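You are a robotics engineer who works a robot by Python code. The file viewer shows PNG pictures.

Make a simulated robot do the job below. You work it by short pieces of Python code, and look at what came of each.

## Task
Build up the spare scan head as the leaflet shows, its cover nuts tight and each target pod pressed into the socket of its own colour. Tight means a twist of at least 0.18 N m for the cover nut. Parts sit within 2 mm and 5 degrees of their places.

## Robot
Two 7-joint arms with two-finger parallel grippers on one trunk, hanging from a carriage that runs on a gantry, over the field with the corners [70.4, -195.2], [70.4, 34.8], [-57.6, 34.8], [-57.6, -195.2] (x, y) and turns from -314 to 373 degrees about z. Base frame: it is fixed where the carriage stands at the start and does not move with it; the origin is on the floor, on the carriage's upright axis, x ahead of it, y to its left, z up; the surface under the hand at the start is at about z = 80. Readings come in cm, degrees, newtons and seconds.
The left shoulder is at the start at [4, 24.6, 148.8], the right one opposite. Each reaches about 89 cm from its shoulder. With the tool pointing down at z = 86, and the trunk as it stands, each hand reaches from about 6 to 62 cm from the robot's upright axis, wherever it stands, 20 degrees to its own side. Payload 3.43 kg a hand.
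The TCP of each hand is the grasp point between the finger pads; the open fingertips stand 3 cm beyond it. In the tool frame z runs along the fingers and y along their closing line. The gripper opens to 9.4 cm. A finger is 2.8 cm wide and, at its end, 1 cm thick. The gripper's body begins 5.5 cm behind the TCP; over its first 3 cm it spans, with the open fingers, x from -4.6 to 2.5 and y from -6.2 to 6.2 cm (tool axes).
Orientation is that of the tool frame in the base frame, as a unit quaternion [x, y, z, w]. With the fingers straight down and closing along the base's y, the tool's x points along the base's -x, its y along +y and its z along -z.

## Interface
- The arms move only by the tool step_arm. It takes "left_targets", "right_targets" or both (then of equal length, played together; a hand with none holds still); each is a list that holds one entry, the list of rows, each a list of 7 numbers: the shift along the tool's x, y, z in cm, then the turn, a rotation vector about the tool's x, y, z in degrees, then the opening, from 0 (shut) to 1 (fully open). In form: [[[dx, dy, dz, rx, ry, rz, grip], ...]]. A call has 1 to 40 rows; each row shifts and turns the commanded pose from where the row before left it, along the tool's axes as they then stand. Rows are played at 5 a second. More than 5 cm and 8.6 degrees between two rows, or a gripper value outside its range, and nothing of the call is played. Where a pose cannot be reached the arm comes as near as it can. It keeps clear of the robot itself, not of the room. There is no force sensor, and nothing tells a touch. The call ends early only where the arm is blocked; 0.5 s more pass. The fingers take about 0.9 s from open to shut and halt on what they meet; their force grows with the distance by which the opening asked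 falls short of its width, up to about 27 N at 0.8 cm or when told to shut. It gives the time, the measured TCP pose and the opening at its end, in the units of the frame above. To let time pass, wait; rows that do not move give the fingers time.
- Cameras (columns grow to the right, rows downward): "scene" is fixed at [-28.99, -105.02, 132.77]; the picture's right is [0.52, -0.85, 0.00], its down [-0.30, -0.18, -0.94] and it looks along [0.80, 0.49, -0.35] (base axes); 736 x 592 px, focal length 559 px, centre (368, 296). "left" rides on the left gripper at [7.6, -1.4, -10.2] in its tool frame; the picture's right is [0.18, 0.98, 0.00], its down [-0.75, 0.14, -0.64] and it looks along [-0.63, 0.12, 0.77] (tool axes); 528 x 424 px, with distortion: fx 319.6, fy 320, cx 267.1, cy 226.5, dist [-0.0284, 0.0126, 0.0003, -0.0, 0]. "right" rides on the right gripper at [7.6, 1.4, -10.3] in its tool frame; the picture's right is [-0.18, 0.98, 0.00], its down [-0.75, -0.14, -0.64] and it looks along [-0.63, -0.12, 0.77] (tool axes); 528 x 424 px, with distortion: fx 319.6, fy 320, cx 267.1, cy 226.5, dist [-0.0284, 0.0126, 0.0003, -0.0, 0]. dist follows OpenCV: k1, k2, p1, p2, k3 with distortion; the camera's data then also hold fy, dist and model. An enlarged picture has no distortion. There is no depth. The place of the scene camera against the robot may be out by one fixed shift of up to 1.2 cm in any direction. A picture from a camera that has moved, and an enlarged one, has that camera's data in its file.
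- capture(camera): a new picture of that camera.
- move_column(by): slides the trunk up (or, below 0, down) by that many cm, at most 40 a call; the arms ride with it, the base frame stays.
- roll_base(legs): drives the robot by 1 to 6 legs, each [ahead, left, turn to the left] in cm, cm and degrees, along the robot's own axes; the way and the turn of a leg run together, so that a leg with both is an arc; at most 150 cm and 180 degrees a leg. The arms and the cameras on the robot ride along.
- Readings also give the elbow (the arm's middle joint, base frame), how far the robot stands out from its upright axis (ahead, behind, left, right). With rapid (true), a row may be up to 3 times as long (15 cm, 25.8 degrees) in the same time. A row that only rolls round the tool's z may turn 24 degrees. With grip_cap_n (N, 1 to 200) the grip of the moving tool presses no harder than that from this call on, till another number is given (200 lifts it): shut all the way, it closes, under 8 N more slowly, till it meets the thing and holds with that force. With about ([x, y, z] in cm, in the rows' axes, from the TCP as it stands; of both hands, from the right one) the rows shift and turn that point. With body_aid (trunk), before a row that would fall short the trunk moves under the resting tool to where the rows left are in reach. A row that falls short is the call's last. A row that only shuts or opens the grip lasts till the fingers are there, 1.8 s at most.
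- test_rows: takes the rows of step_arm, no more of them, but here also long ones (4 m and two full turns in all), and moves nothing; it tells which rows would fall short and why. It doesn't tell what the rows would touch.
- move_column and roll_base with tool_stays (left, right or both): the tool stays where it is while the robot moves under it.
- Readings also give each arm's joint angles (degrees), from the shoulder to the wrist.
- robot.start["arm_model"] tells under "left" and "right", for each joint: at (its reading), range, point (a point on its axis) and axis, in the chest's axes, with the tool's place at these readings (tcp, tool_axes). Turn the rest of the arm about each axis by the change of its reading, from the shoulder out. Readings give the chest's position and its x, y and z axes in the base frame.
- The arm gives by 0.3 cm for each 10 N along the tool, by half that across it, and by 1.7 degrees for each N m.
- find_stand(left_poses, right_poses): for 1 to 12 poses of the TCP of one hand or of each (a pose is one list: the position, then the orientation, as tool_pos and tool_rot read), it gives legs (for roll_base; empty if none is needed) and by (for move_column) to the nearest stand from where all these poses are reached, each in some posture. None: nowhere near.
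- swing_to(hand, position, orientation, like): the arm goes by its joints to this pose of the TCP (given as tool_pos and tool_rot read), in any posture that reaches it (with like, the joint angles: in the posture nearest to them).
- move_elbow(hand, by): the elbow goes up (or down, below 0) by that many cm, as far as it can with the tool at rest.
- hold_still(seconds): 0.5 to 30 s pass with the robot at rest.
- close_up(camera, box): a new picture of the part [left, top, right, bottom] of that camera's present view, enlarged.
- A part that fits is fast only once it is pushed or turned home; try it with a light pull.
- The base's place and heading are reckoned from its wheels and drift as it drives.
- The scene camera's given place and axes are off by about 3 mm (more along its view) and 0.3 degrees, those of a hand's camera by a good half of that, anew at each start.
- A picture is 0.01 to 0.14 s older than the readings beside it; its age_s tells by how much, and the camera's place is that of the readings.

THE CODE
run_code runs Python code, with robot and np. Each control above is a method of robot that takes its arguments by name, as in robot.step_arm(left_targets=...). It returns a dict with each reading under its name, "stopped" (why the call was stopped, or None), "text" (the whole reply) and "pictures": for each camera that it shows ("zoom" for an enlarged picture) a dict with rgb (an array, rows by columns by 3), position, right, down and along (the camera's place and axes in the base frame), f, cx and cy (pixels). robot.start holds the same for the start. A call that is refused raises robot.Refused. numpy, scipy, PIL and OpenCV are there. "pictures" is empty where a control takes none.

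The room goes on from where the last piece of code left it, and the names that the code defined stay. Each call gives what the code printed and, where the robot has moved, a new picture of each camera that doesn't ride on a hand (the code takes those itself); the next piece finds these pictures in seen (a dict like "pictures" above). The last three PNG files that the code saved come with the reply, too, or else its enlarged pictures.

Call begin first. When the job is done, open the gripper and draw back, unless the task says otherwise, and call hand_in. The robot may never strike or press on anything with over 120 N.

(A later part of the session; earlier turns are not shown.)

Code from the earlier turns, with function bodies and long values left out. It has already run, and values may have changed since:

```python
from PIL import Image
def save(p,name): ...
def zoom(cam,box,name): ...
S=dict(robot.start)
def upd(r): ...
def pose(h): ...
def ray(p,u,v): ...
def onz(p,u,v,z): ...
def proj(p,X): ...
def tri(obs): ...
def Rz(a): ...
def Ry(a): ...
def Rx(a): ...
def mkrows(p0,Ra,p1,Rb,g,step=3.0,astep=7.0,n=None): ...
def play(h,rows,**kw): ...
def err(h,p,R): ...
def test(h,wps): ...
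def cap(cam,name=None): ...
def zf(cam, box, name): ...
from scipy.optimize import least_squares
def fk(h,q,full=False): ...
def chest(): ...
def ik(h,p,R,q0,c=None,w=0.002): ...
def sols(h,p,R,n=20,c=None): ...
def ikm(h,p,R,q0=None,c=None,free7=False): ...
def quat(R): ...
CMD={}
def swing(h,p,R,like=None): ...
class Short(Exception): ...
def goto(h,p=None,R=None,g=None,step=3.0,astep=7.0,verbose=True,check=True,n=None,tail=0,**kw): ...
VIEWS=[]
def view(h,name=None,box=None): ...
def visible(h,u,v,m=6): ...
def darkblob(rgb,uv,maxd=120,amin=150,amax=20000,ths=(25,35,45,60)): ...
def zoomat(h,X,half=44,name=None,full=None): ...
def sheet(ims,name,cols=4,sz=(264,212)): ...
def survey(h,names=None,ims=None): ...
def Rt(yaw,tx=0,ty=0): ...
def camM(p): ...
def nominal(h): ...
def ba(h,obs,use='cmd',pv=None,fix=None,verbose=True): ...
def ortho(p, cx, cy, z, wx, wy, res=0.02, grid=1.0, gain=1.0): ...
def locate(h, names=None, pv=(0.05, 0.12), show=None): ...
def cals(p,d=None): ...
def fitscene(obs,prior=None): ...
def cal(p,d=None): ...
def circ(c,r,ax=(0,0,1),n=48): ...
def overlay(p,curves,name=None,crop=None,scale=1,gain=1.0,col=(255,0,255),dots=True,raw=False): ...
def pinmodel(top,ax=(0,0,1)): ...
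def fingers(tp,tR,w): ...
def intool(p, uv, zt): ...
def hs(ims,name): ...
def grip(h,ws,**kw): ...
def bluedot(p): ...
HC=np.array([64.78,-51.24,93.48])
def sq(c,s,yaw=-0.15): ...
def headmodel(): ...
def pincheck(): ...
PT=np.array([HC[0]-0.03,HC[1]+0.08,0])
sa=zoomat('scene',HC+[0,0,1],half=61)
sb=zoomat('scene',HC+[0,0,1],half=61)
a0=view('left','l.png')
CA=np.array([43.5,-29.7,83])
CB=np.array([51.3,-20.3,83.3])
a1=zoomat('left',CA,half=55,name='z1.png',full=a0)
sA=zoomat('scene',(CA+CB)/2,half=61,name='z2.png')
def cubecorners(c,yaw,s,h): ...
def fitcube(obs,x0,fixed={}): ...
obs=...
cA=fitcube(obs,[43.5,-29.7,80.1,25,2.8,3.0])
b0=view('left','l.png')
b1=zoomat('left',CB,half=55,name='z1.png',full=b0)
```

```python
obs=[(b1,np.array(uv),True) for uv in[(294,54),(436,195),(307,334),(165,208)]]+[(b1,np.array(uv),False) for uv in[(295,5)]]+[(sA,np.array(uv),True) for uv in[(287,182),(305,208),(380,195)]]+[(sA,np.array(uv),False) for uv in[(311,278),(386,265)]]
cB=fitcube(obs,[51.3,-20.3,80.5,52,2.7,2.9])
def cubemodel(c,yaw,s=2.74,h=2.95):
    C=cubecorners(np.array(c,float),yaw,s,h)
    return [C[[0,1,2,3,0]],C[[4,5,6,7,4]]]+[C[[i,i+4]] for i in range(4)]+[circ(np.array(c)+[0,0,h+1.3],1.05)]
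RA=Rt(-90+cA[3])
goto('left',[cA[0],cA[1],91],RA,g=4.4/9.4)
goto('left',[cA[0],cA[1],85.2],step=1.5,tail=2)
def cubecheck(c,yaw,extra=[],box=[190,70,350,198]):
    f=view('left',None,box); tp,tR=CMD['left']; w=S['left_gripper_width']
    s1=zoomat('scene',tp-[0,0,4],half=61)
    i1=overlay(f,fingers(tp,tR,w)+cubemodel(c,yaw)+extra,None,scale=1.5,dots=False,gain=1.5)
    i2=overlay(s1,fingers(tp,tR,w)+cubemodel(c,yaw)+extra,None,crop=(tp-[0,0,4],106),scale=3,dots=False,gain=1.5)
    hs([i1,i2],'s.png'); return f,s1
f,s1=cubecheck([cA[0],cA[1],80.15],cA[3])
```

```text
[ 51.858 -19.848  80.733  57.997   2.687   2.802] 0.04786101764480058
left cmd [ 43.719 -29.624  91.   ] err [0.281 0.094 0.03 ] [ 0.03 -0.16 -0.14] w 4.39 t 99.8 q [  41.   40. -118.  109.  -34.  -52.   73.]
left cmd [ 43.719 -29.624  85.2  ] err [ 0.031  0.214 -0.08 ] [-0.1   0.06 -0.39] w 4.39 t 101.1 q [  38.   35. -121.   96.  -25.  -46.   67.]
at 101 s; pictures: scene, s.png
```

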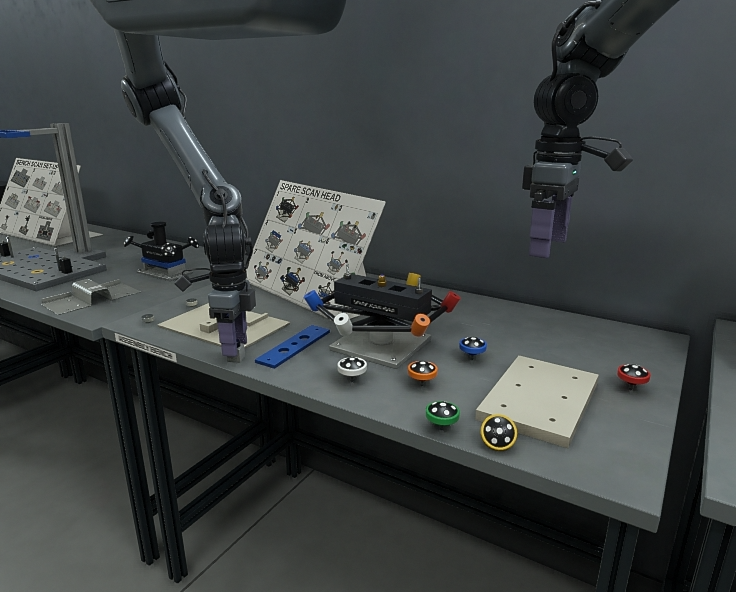

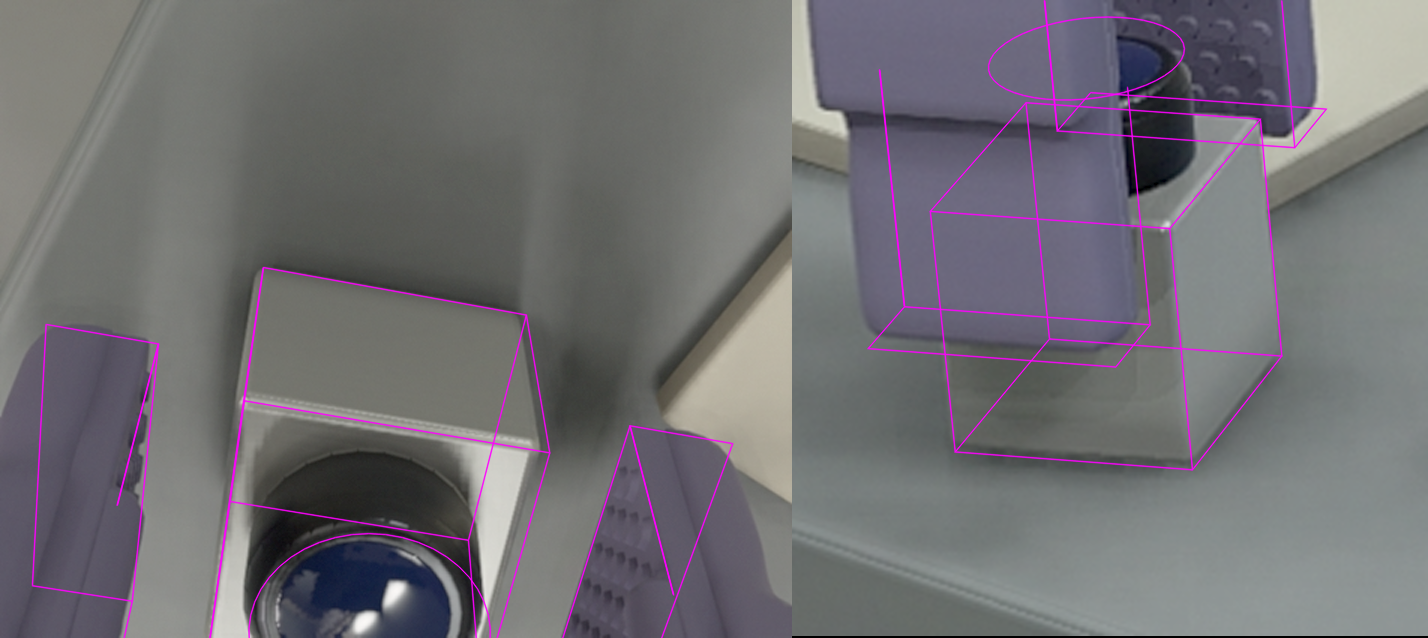

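```python
goto('left',[cA[0],cA[1],85.1],verbose=False)
grip('left',[3.7,3.2,2.8,2.3,1.5,0,0])
goto('left',[cA[0],cA[1],89],step=1.0,tail=1)
f,s1=cubecheck([cA[0],cA[1],80.15+3.9],cA[3])
fA=f
```

```text
width 2.7 t 103.7
left cmd [ 43.719 -29.624  89.   ] err [ 0.051 -0.006  0.16 ] [0.   0.   0.02] w 2.7 t 105.0 q [  40.   39. -119.  105.  -30.  -50.   71.]
at 105 s; pictures: scene, s.png
```

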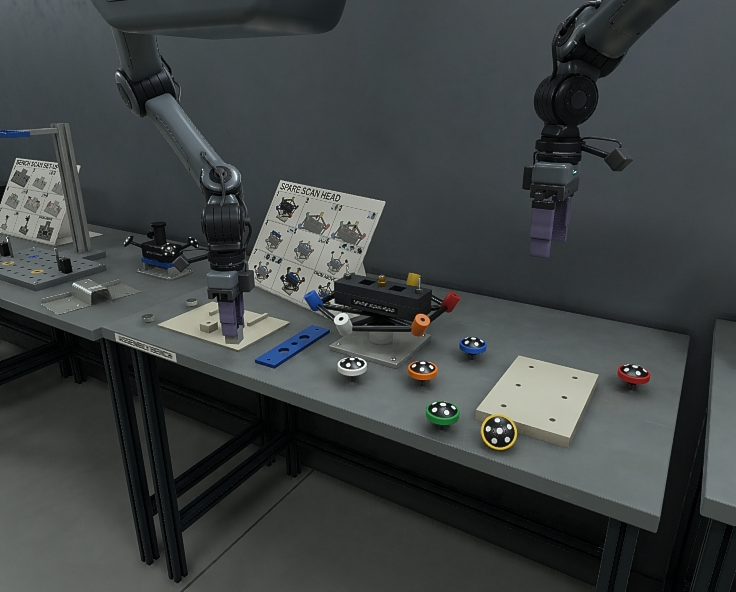

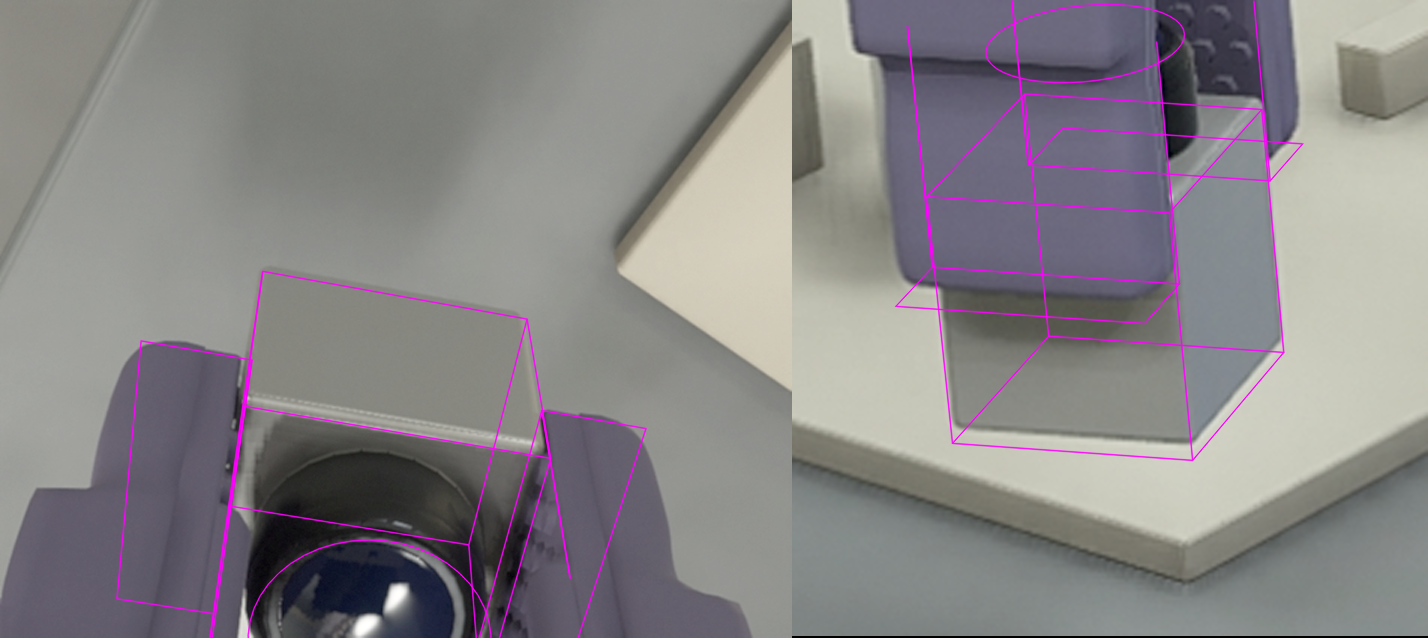

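```python
RH=Rt(-90.15); ey=Rz(-0.15)@[0,1,0]
PK2=HC-3.58*ey; PK1=HC+3.58*ey
goto('left',[46,-30,104],RH,step=3)
goto('left',[PK2[0],PK2[1]+0.05,104],step=3)
goto('left',[PK2[0],PK2[1]+0.05,99.5],step=1.0,tail=2)
def cubecheck2(PK,off=(0,-0.02,5.05)):
    f=view('left',None,[205,70,325,166]); tp,tR=CMD['left']; w=S['left_gripper_width']
    c=tp+tR@np.array(off)
    s1=zoomat('scene',PK+[0,0,0.7],half=61)
    i1=overlay(f,headmodel()+cubemodel(c,-0.15)[1:2],None,scale=1.5,dots=False,gain=1.8)
    i2=overlay(s1,headmodel()+cubemodel(c,-0.15)[1:2],None,crop=(PK+[0,0,0.7],80),scale=4,dots=False,gain=1.8)
    hs([i1,i2],'s.png'); return f,s1
f,s1=cubecheck2(PK2)
```

```text
left cmd [ 46. -30. 104.] err [0.19 0.13 0.26] [-0.24  0.08 -0.25] w 2.7 t 106.7 q [  55.   42. -114.  131.  -69.  -50.   85.]
left cmd [ 64.771 -54.77  104.   ] err [-0.021  0.03   0.   ] [-0.24  0.08 -0.25] w 2.7 t 109.3 q [  69.   -4. -108.   81.  -70.  -18.   84.]
left cmd [ 64.771 -54.77   99.5  ] err [ 0.139 -0.03  -0.05 ] [-0.24  0.08 -0.25] w 2.7 t 110.7 q [  64.   -5. -111.   74.  -65.  -19.   79.]
at 111 s; pictures: scene, s.png
```

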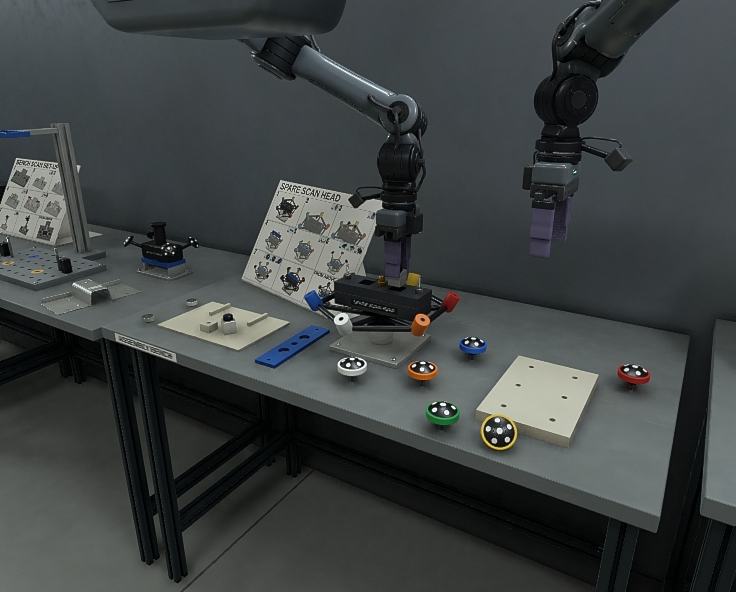

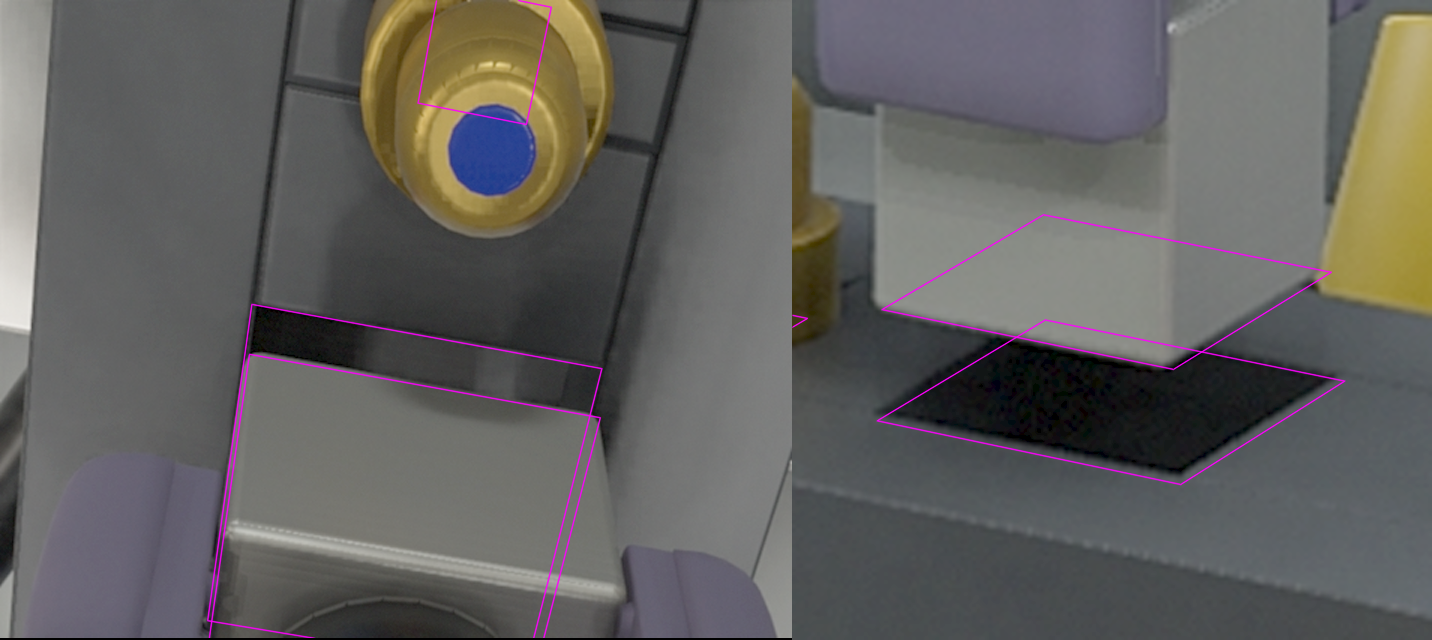

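```python
PT=np.array([PK2[0],PK2[1]-0.0,0])
goto('left',PT+[0,0,98.8],step=0.35,tail=2)
f,s1=cubecheck2(PK2)
```

```text
left cmd [ 64.771 -54.82   98.8  ] err [0.069 0.11  0.22 ] [-0.16  0.   -0.17] w 2.7 t 111.8 q [  64.   -6. -112.   72.  -64.  -19.   78.]
at 112 s; pictures: scene, s.png
```

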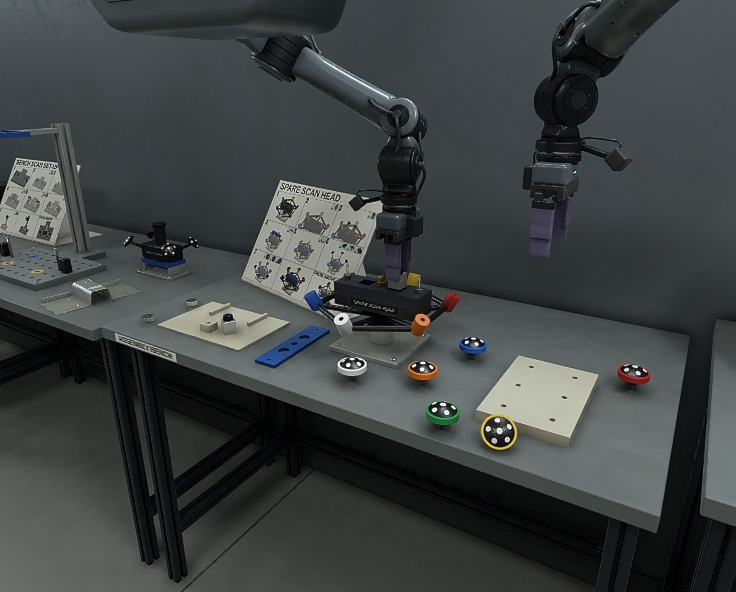

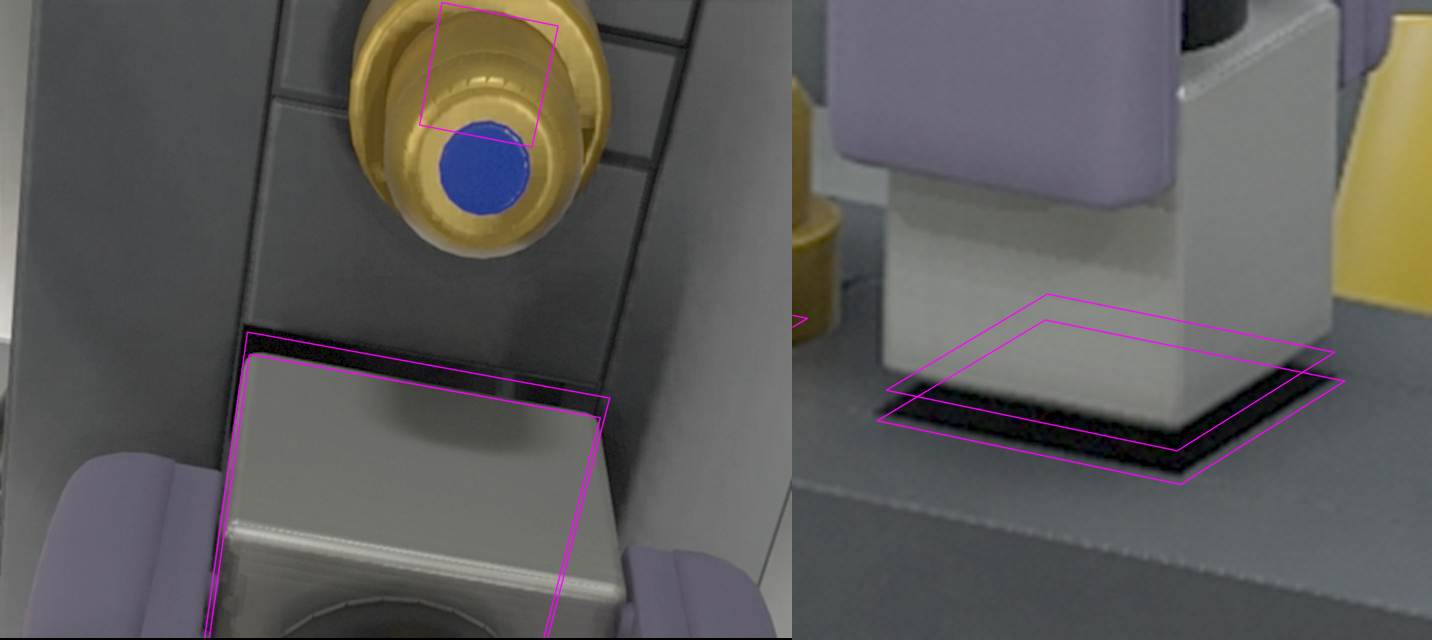

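```python
PT=np.array([PK2[0]-0.03,PK2[1]+0.01,0])
goto('left',PT+[0,0,98.0],step=0.2,tail=2)
f,s1=cubecheck2(PK2)
```

```text
left cmd [ 64.741 -54.81   98.   ] err [0.059 0.14  0.03 ] [-0.16  0.   -0.17] w 2.7 t 113.3 q [  63.   -6. -112.   71.  -63.  -19.   77.]
at 113 s; pictures: scene, s.png
```

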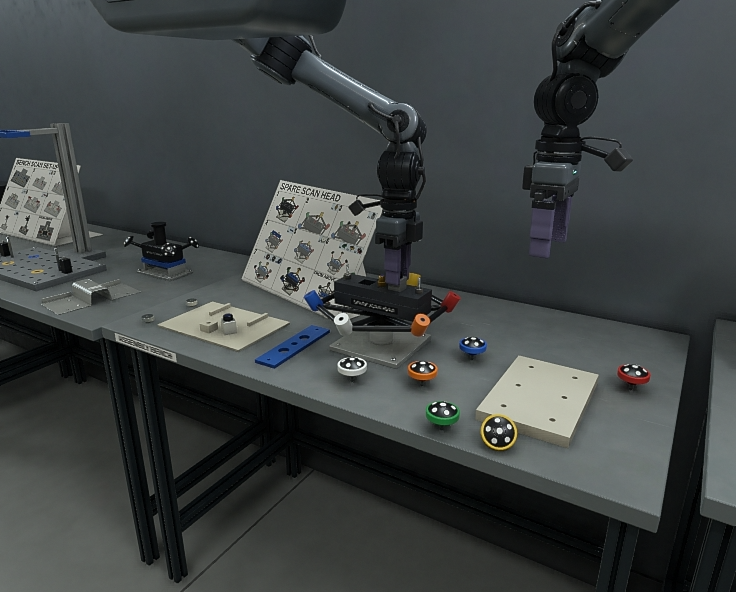

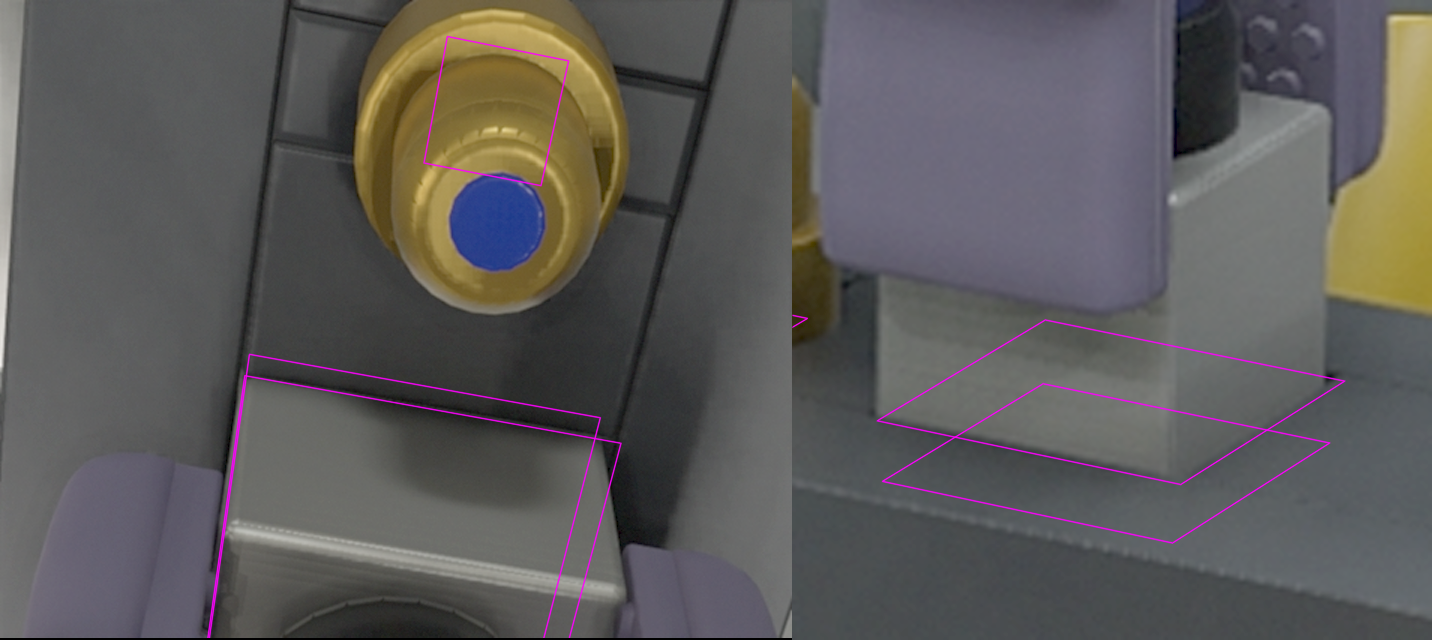

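```python
PT=np.array([PK2[0]-0.01,PK2[1]-0.02,0])
ims=[]
for z in(96.9,96.6,96.35):
    goto('left',PT+[0,0,z],step=0.25,tail=2)
    s=zoomat('scene',PK2+[0,0,0.7],half=61); ims.append(overlay(s,[],None,crop=(PK2+[0,0,0.7],80),scale=3,gain=1.8))
hs(ims,'s.png')
```

```text
left cmd [ 64.761 -54.84   96.9  ] err [ 0.079  0.03  -0.02 ] [-0.16  0.   -0.17] w 2.7 t 114.8 q [  62.   -6. -113.   69.  -62.  -19.   76.]
left cmd [ 64.761 -54.84   96.6  ] err [ 0.019 -0.05  -0.04 ] [-0.24  0.08 -0.17] w 2.7 t 115.7 q [  62.   -7. -113.   68.  -61.  -19.   76.]
left cmd [ 64.761 -54.84   96.35 ] err [ 0.029 -0.07   0.2  ] [-0.08  0.08 -0.17] w 2.7 t 116.4 q [  62.   -7. -114.   68.  -61.  -18.   76.]
at 116 s; pictures: scene, s.png
```

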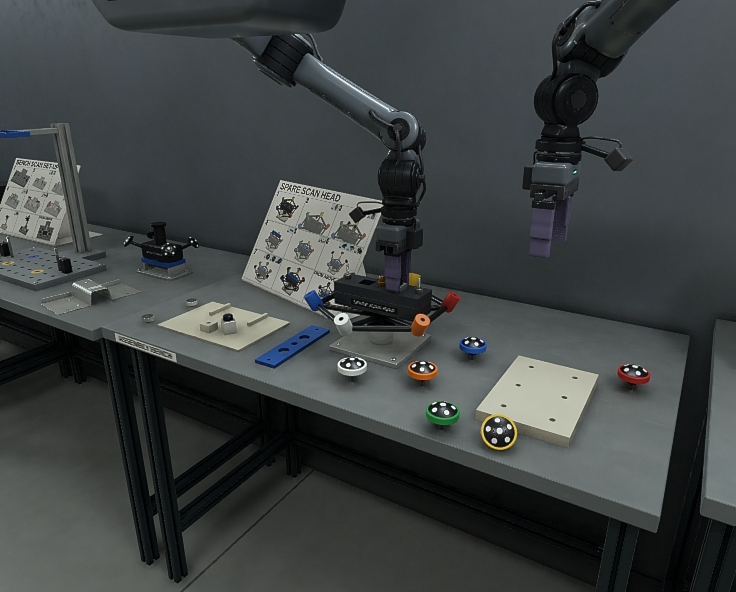

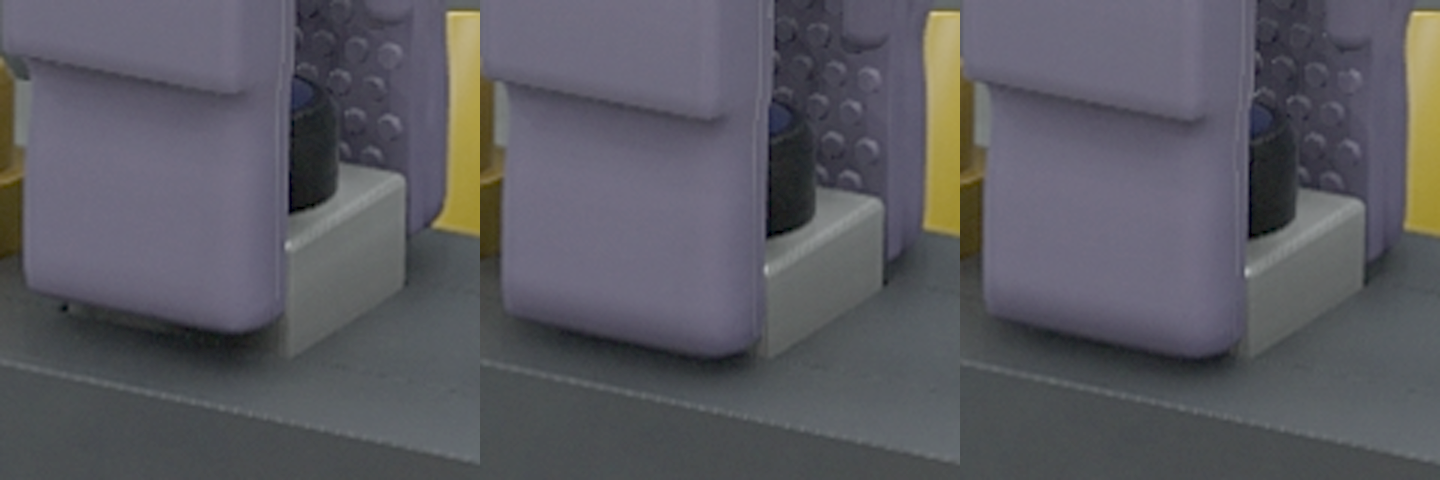

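```python
goto('left',PT+[0,0,96.6],verbose=False)
grip('left',[3.4,4.4,4.4])
goto('left',PT+[0,0,104],step=2.0)
s=zoomat('scene',HC+[0,0,0.7],half=61,name='z1.png')
RB=Rt(-90+cB[3]-90)
goto('left',[55,-28,104],step=3)
goto('left',[cB[0],cB[1],93],RB)
goto('left',[cB[0],cB[1],85.6],step=1.5,tail=2)
f,s1=cubecheck([cB[0],cB[1],80.6],cB[3])
```

```text
width 4.42 t 118.4
left cmd [ 64.761 -54.84  104.   ] err [0.079 0.01  0.09 ] [-0.16  0.   -0.17] w 4.42 t 119.8 q [  68.   -4. -108.   81.  -70.  -19.   84.]
left cmd [ 55. -28. 104.] err [ 0.03 -0.12  0.08] [-0.24 -0.08 -0.17] w 4.42 t 122.2 q [  70.   43. -120.  124.  -59.  -35.   74.]
left cmd [ 51.858 -19.848  93.   ] err [ 0.092 -0.062  0.04 ] [-0.16  0.04 -0.1 ] w 4.42 t 123.7 q [  55.   52. -124.  108.  -32.  -36.   10.]
left cmd [ 51.858 -19.848  85.6  ] err [-0.048 -0.002  0.12 ] [-0.36 -0.07 -0.1 ] w 4.42 t 125.2 q [  47.   45. -123.   93.  -24.  -31.    6.]
at 125 s; pictures: scene, z1.png, s.png
```

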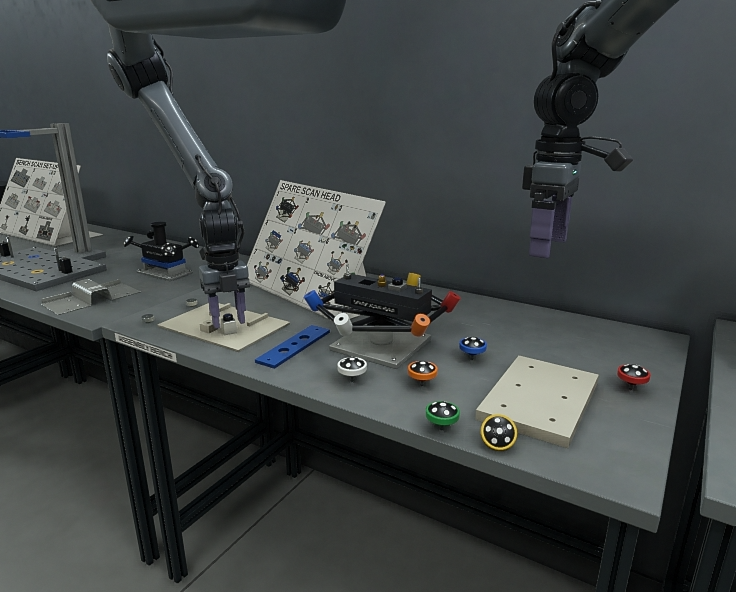

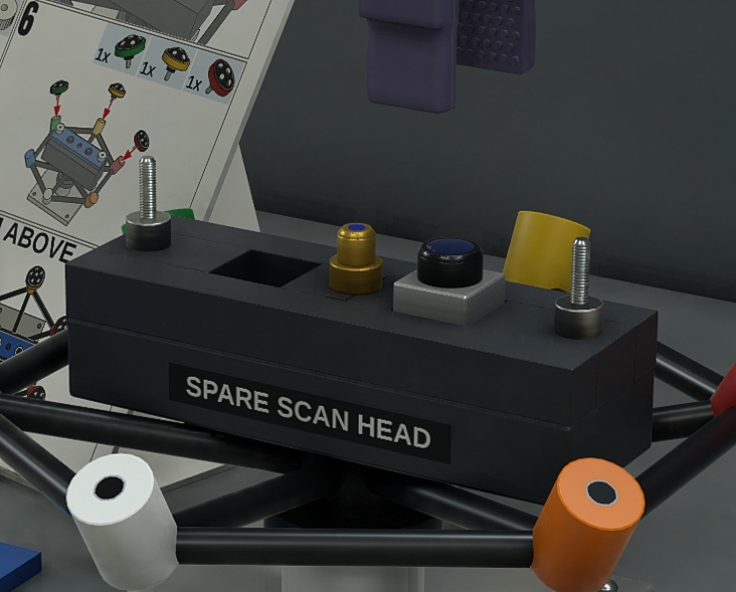

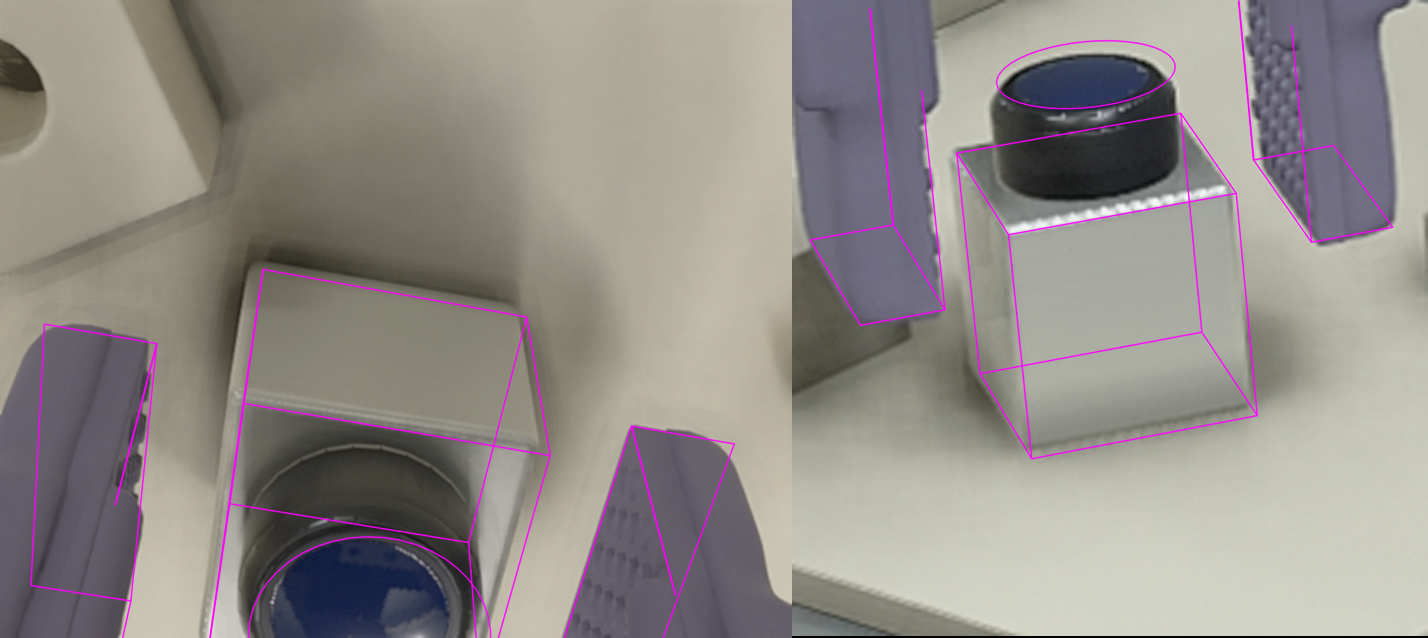

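```python
goto('left',[cB[0],cB[1],85.67],verbose=False)
grip('left',[3.7,3.2,2.8,2.3,1.5,0,0])
goto('left',[cB[0],cB[1],89],step=1.0)
goto('left',[54,-26,104],RH,step=3)
goto('left',[PK1[0],PK1[1],104],step=3)
goto('left',[PK1[0],PK1[1],99.5],step=1.0,tail=2)
f,s1=cubecheck2(PK1,(0.05,-0.02,5.05))
```

```text
width 2.71 t 127.9
left cmd [ 51.858 -19.848  89.   ] err [0.022 0.028 0.08 ] [-0.3  -0.17 -0.1 ] w 2.71 t 129.1 q [  50.   49. -122.  100.  -28.  -34.    7.]
left cmd [ 54. -26. 104.] err [0.26 0.05 0.09] [0.08 0.08 0.15] w 2.71 t 130.8 q [  60.   50. -108.  124.  -64.  -38.   68.]
left cmd [ 64.789 -47.66  104.   ] err [ 0.151 -0.01   0.   ] [-0.16 -0.32  0.15] w 2.71 t 133.1 q [  66.    9. -104.   92.  -72.  -24.   82.]
left cmd [ 64.789 -47.66   99.5  ] err [0.171 0.09  0.   ] [-0.08 -0.24 -0.01] w 2.71 t 134.5 q [  62.    8. -107.   85.  -66.  -26.   75.]
at 135 s; pictures: scene, s.png
```

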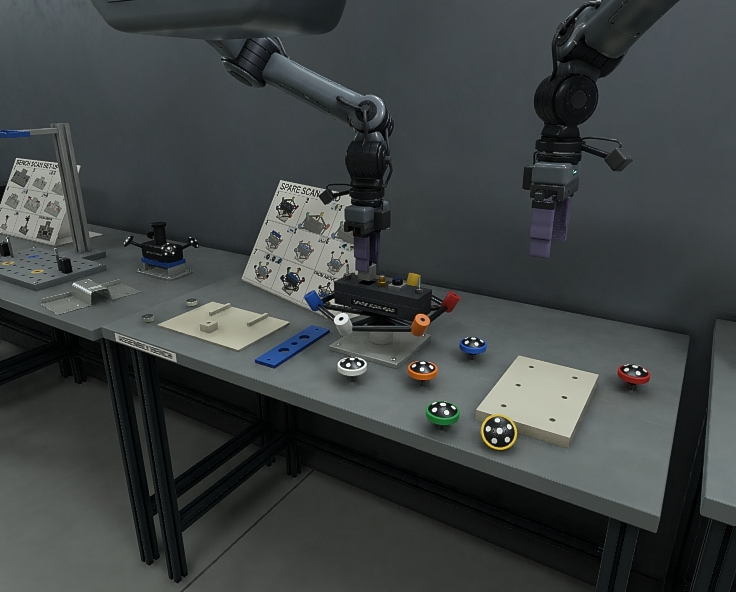

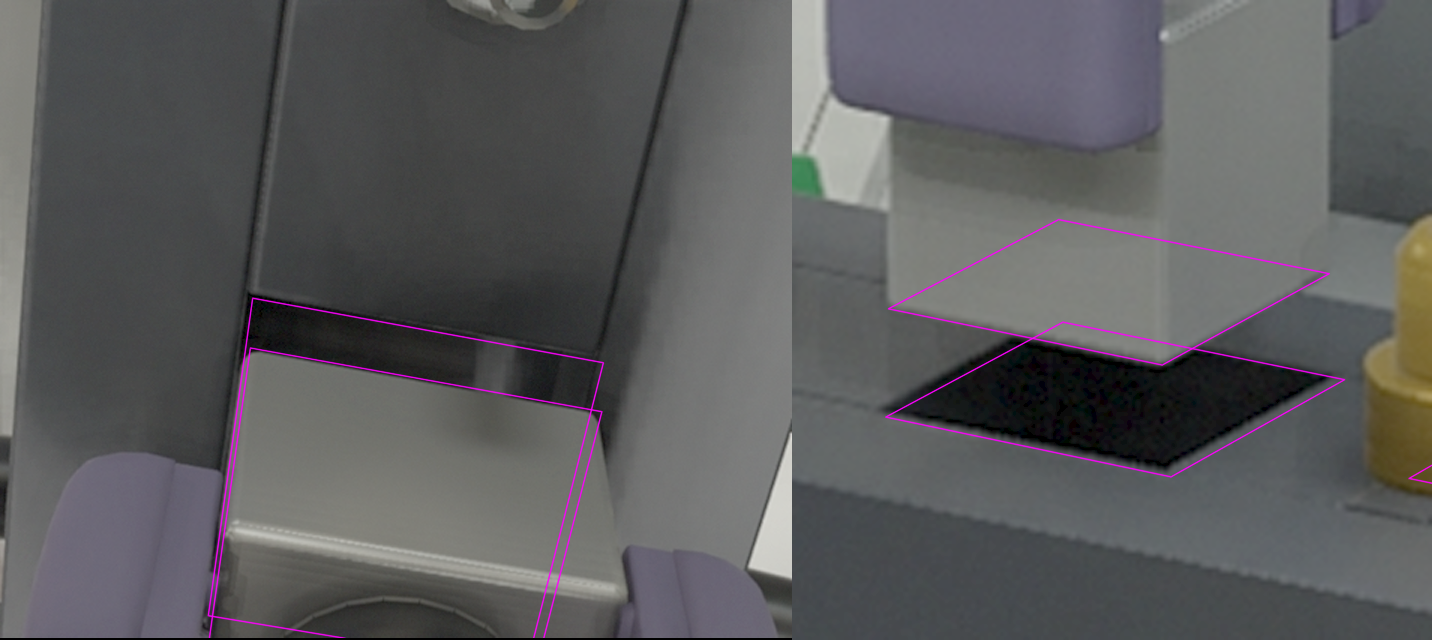

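```python
PT=np.array([PK1[0]-0.03,PK1[1],0])
goto('left',PT+[0,0,98.8],step=0.35,tail=1)
goto('left',PT+[0,0,98.0],step=0.2,tail=2)
f,s1=cubecheck2(PK1,(0.03,-0.02,5.05))
```

```text
left cmd [ 64.759 -47.66   98.8  ] err [0.191 0.1   0.12 ] [-0.   -0.32  0.07] w 2.71 t 135.5 q [  62.    8. -107.   84.  -66.  -26.   74.]
left cmd [ 64.759 -47.66   98.   ] err [ 0.081 -0.13  -0.02 ] [-0.08 -0.24 -0.09] w 2.71 t 136.8 q [  61.    8. -108.   82.  -65.  -26.   74.]
at 137 s; pictures: scene, s.png
```

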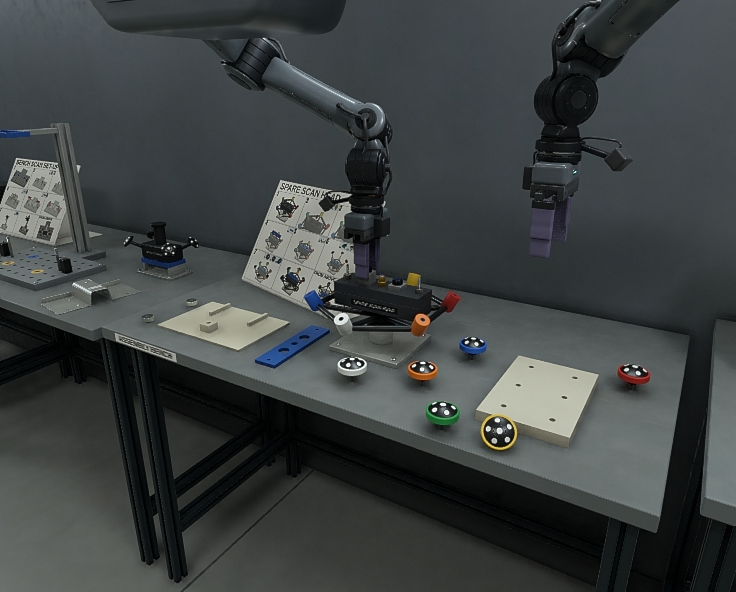

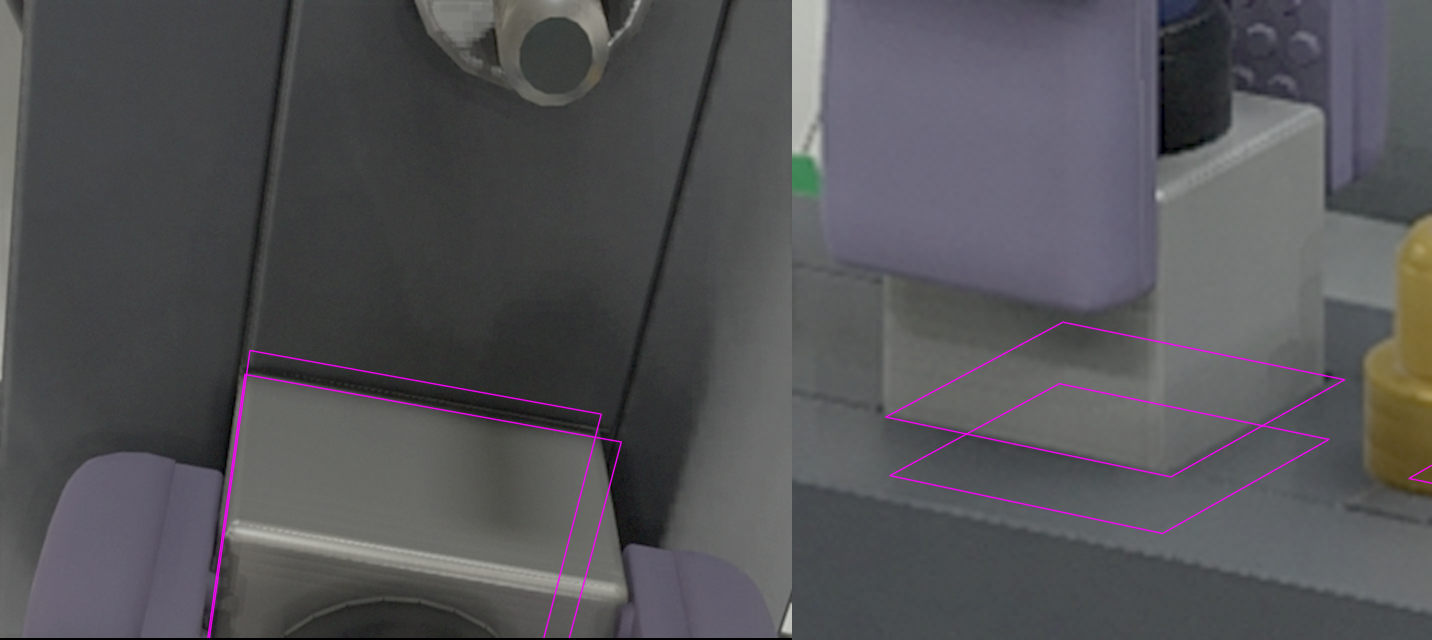

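```python
PT=np.array([PK1[0]-0.01,PK1[1]-0.02,0])
goto('left',PT+[0,0,96.7],step=0.25,tail=1)
goto('left',PT+[0,0,96.35],step=0.2,tail=2)
goto('left',PT+[0,0,96.6],verbose=False)
grip('left',[3.4,4.4,4.4])
goto('left',PT+[0,0,104],step=2.0)
sH=zoomat('scene',HC+[0,0,0.7],half=61,name='z1.png')
goto('left',[65,-47,106],g=1.0,tail=3)
vid=locate('left',['yellow','white','orange','red','green','blue'])
ST1=HC+8*ey+[0,0,3]; ST2=HC-8*ey+[0,0,3]
t1=zoomat('left',ST1); t2=zoomat('left',ST2); t1['vid']=t2['vid']=vid
hs([t1['rgb'],t2['rgb']],'s.png')
```

```text
left cmd [ 64.779 -47.68   96.7  ] err [0.041 0.04  0.18 ] [-0.08 -0.24 -0.09] w 2.71 t 138.5 q [  60.    7. -108.   80.  -63.  -26.   72.]
left cmd [ 64.779 -47.68   96.35 ] err [ 0.061 -0.02   0.21 ] [-0.08 -0.24 -0.09] w 2.71 t 139.4 q [  60.    7. -108.   80.  -63.  -26.   71.]
width 4.4 t 141.6
left cmd [ 64.779 -47.68  104.   ] err [ 0.041 -0.08  -0.16 ] [-0.08 -0.41 -0.01] w 4.4 t 142.9 q [  66.    9. -104.   92.  -72.  -25.   81.]
left cmd [ 65. -47. 106.] err [ 0.14 -0.03  0.09] [-0.08  0.24 -0.09] w 9.35 t 143.8 q [  70.   10. -106.   95.  -72.  -21.   84.]
19 ['yellow', 'white', 'orange', 'red']
dev [ 0.002  0.021  0.077 -0.162  0.011  0.102] res [ 0.003 -0.007  0.001  0.001 -0.004  0.001 -0.     0.007]
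at 144 s; pictures: scene, z1.png, s.png
```

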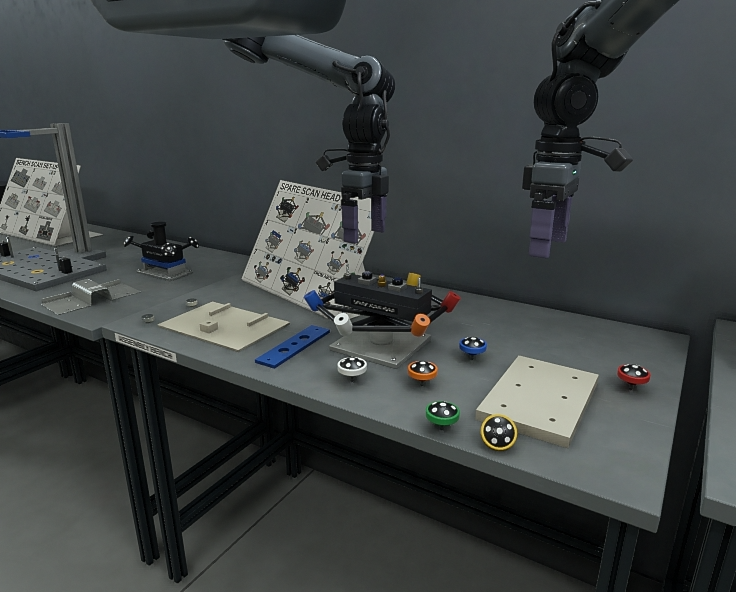

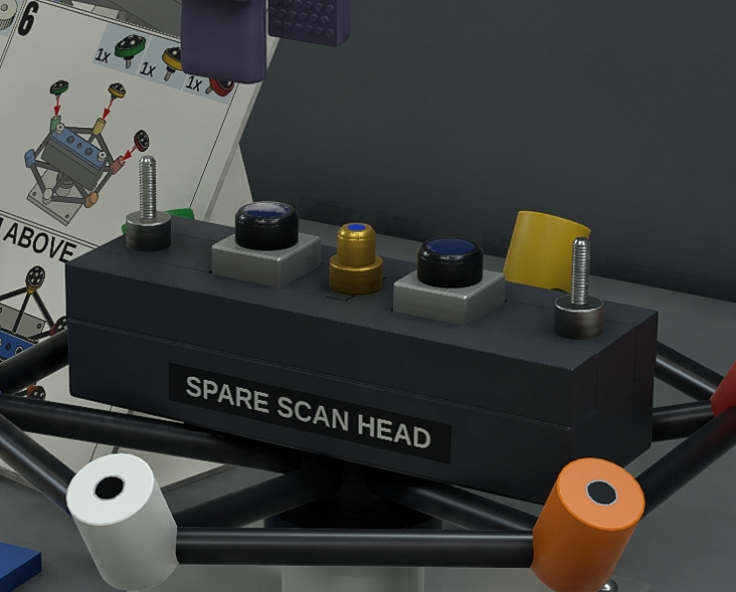

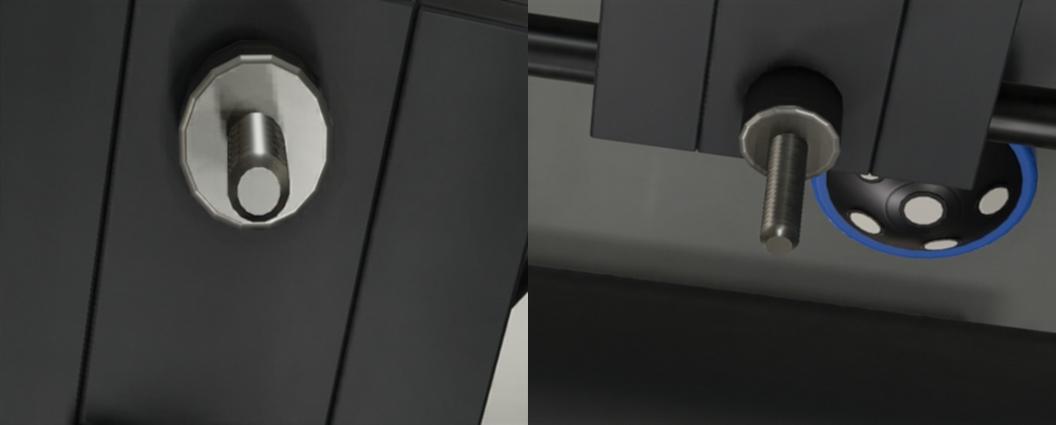

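```python
ST1,e=tri([(cal(t1),258.5,191),(cal(sH),148,158)]); print(ST1,e,ST1-HC)
ST2,e=tri([(cal(t2),779.5-528,246),(cal(sH),582.5,240)]); print(ST2,e,ST2-HC)
print('collar',tri([(cal(t1),254,141),(cal(sH),148,219)]),tri([(cal(t2),789-528,143),(cal(sH),579.5,304)]))
print('pin top',tri([(cal(sH),355.5,227),(cal(VIEWS[-1]),*proj(cal(VIEWS[-1]),HC+[0,0,2.0])[0])]))
goto('left',[56,-33,104],Rt(-90))
goto('left',[55,-34,99],Rt(-90),tail=2)
a0=view('left','l.png')
a1=view('left','z1.png',[130,0,400,217])
Image.fromarray(ortho(cal(a1),55,-35.5,80.8,24,8,res=0.025,gain=1.2)).save('o1.png')
```

```text
[ 64.731 -42.878  96.696] [0.016, 0.016] [-0.049  8.362  3.216]
[ 64.748 -59.618  96.699] [0.016, 0.016] [-0.032 -8.378  3.219]
collar (array([ 64.715, -42.853,  94.465]), [0.019, 0.019]) (array([ 64.734, -59.59 ,  94.496]), [0.021, 0.021])
pin top (array([ 64.775, -51.158,  95.631]), [0.004, 0.004])
left cmd [ 56. -33. 104.] err [0.19 0.21 0.33] [-0.16  0.16 -0.24] w 9.35 t 145.5 q [  67.   34. -114.  119.  -66.  -34.   81.]
left cmd [ 55. -34.  99.] err [0.27 0.18 0.11] [-0.    0.32 -0.24] w 9.35 t 146.3 q [  62.   31. -116.  112.  -58.  -37.   76.]
at 146 s; pictures: scene, l.png, z1.png, o1.png
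```

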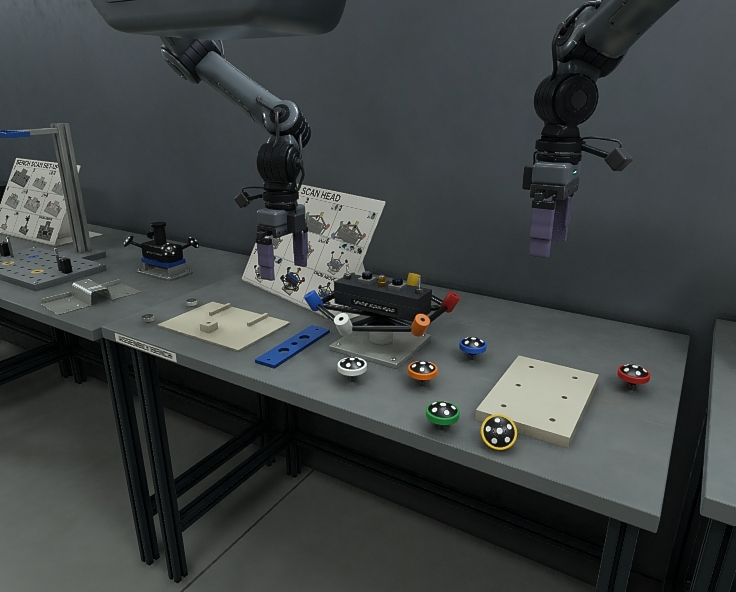

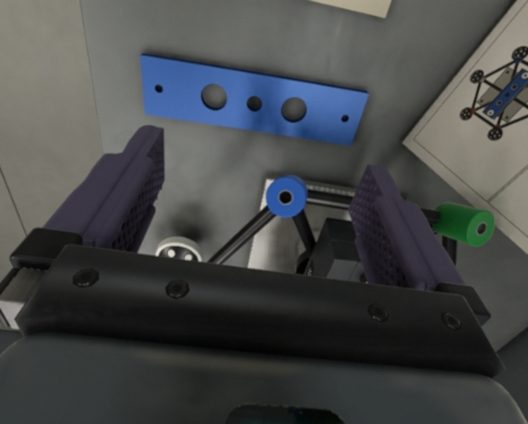

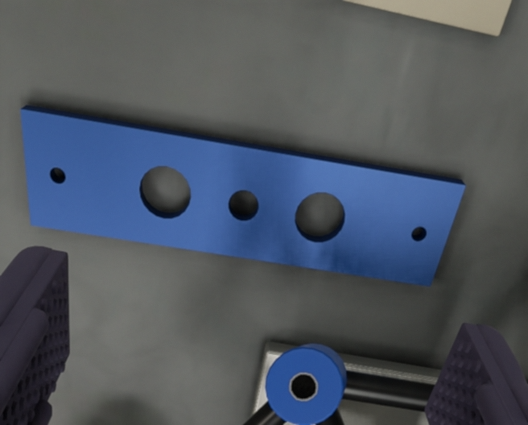

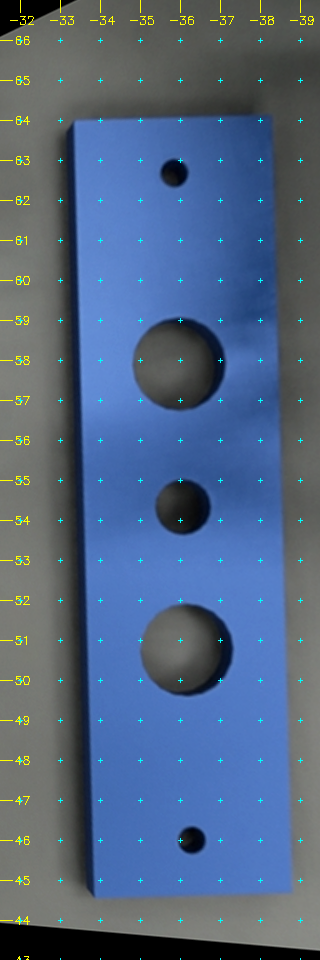

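```python
PC=np.array([54.35,-36.05,0]); PY=1.5
ex=Rz(PY)@[1,0,0]; GP=PC-4.8*ex
RP=Rt(PY)
goto('left',[48,-33,99],RP,g=6.6/9.4)
goto('left',[GP[0],GP[1],91],RP,step=2,tail=2)
a0=view('left','l.png')
def platemodel(c,ex,ez=np.array([0,0,1.]),th=0.75):
    ey_=np.cross(ez,ex); o=np.array([[1,1],[1,-1],[-1,-1],[-1,1],[1,1]])*[9.7,2.48]
    top=c+np.outer(o[:,0],ex)+np.outer(o[:,1],ey_)
    return [top,top-ez*th]+[circ(c+d*ex,r,ez) for d,r in((-8.36,.35),(-3.58,1.15),(0,.69),(3.58,1.15),(8.36,.35))]
overlay(a0,platemodel(PC+[0,0,80.85],ex),'l.png',scale=2,dots=False)
s1=zoomat('scene',[53,-37,87],half=80); overlay(s1,platemodel(PC+[0,0,80.85],ex),'z1.png',dots=False)
```

```text
left cmd [ 48. -33.  99.] err [0.18 0.   0.14] [-0.11 -0.12 -0.12] w 6.53 t 149.6 q [  44.   38. -104.  118.  -65.  -51.  165.]
left cmd [ 49.552 -36.176  91.   ] err [0.218 0.086 0.04 ] [ 0.    0.   -0.12] w 6.53 t 151.1 q [  40.   30. -107.  100.  -50.  -48.  150.]
at 151 s; pictures: scene, l.png, z1.png
```

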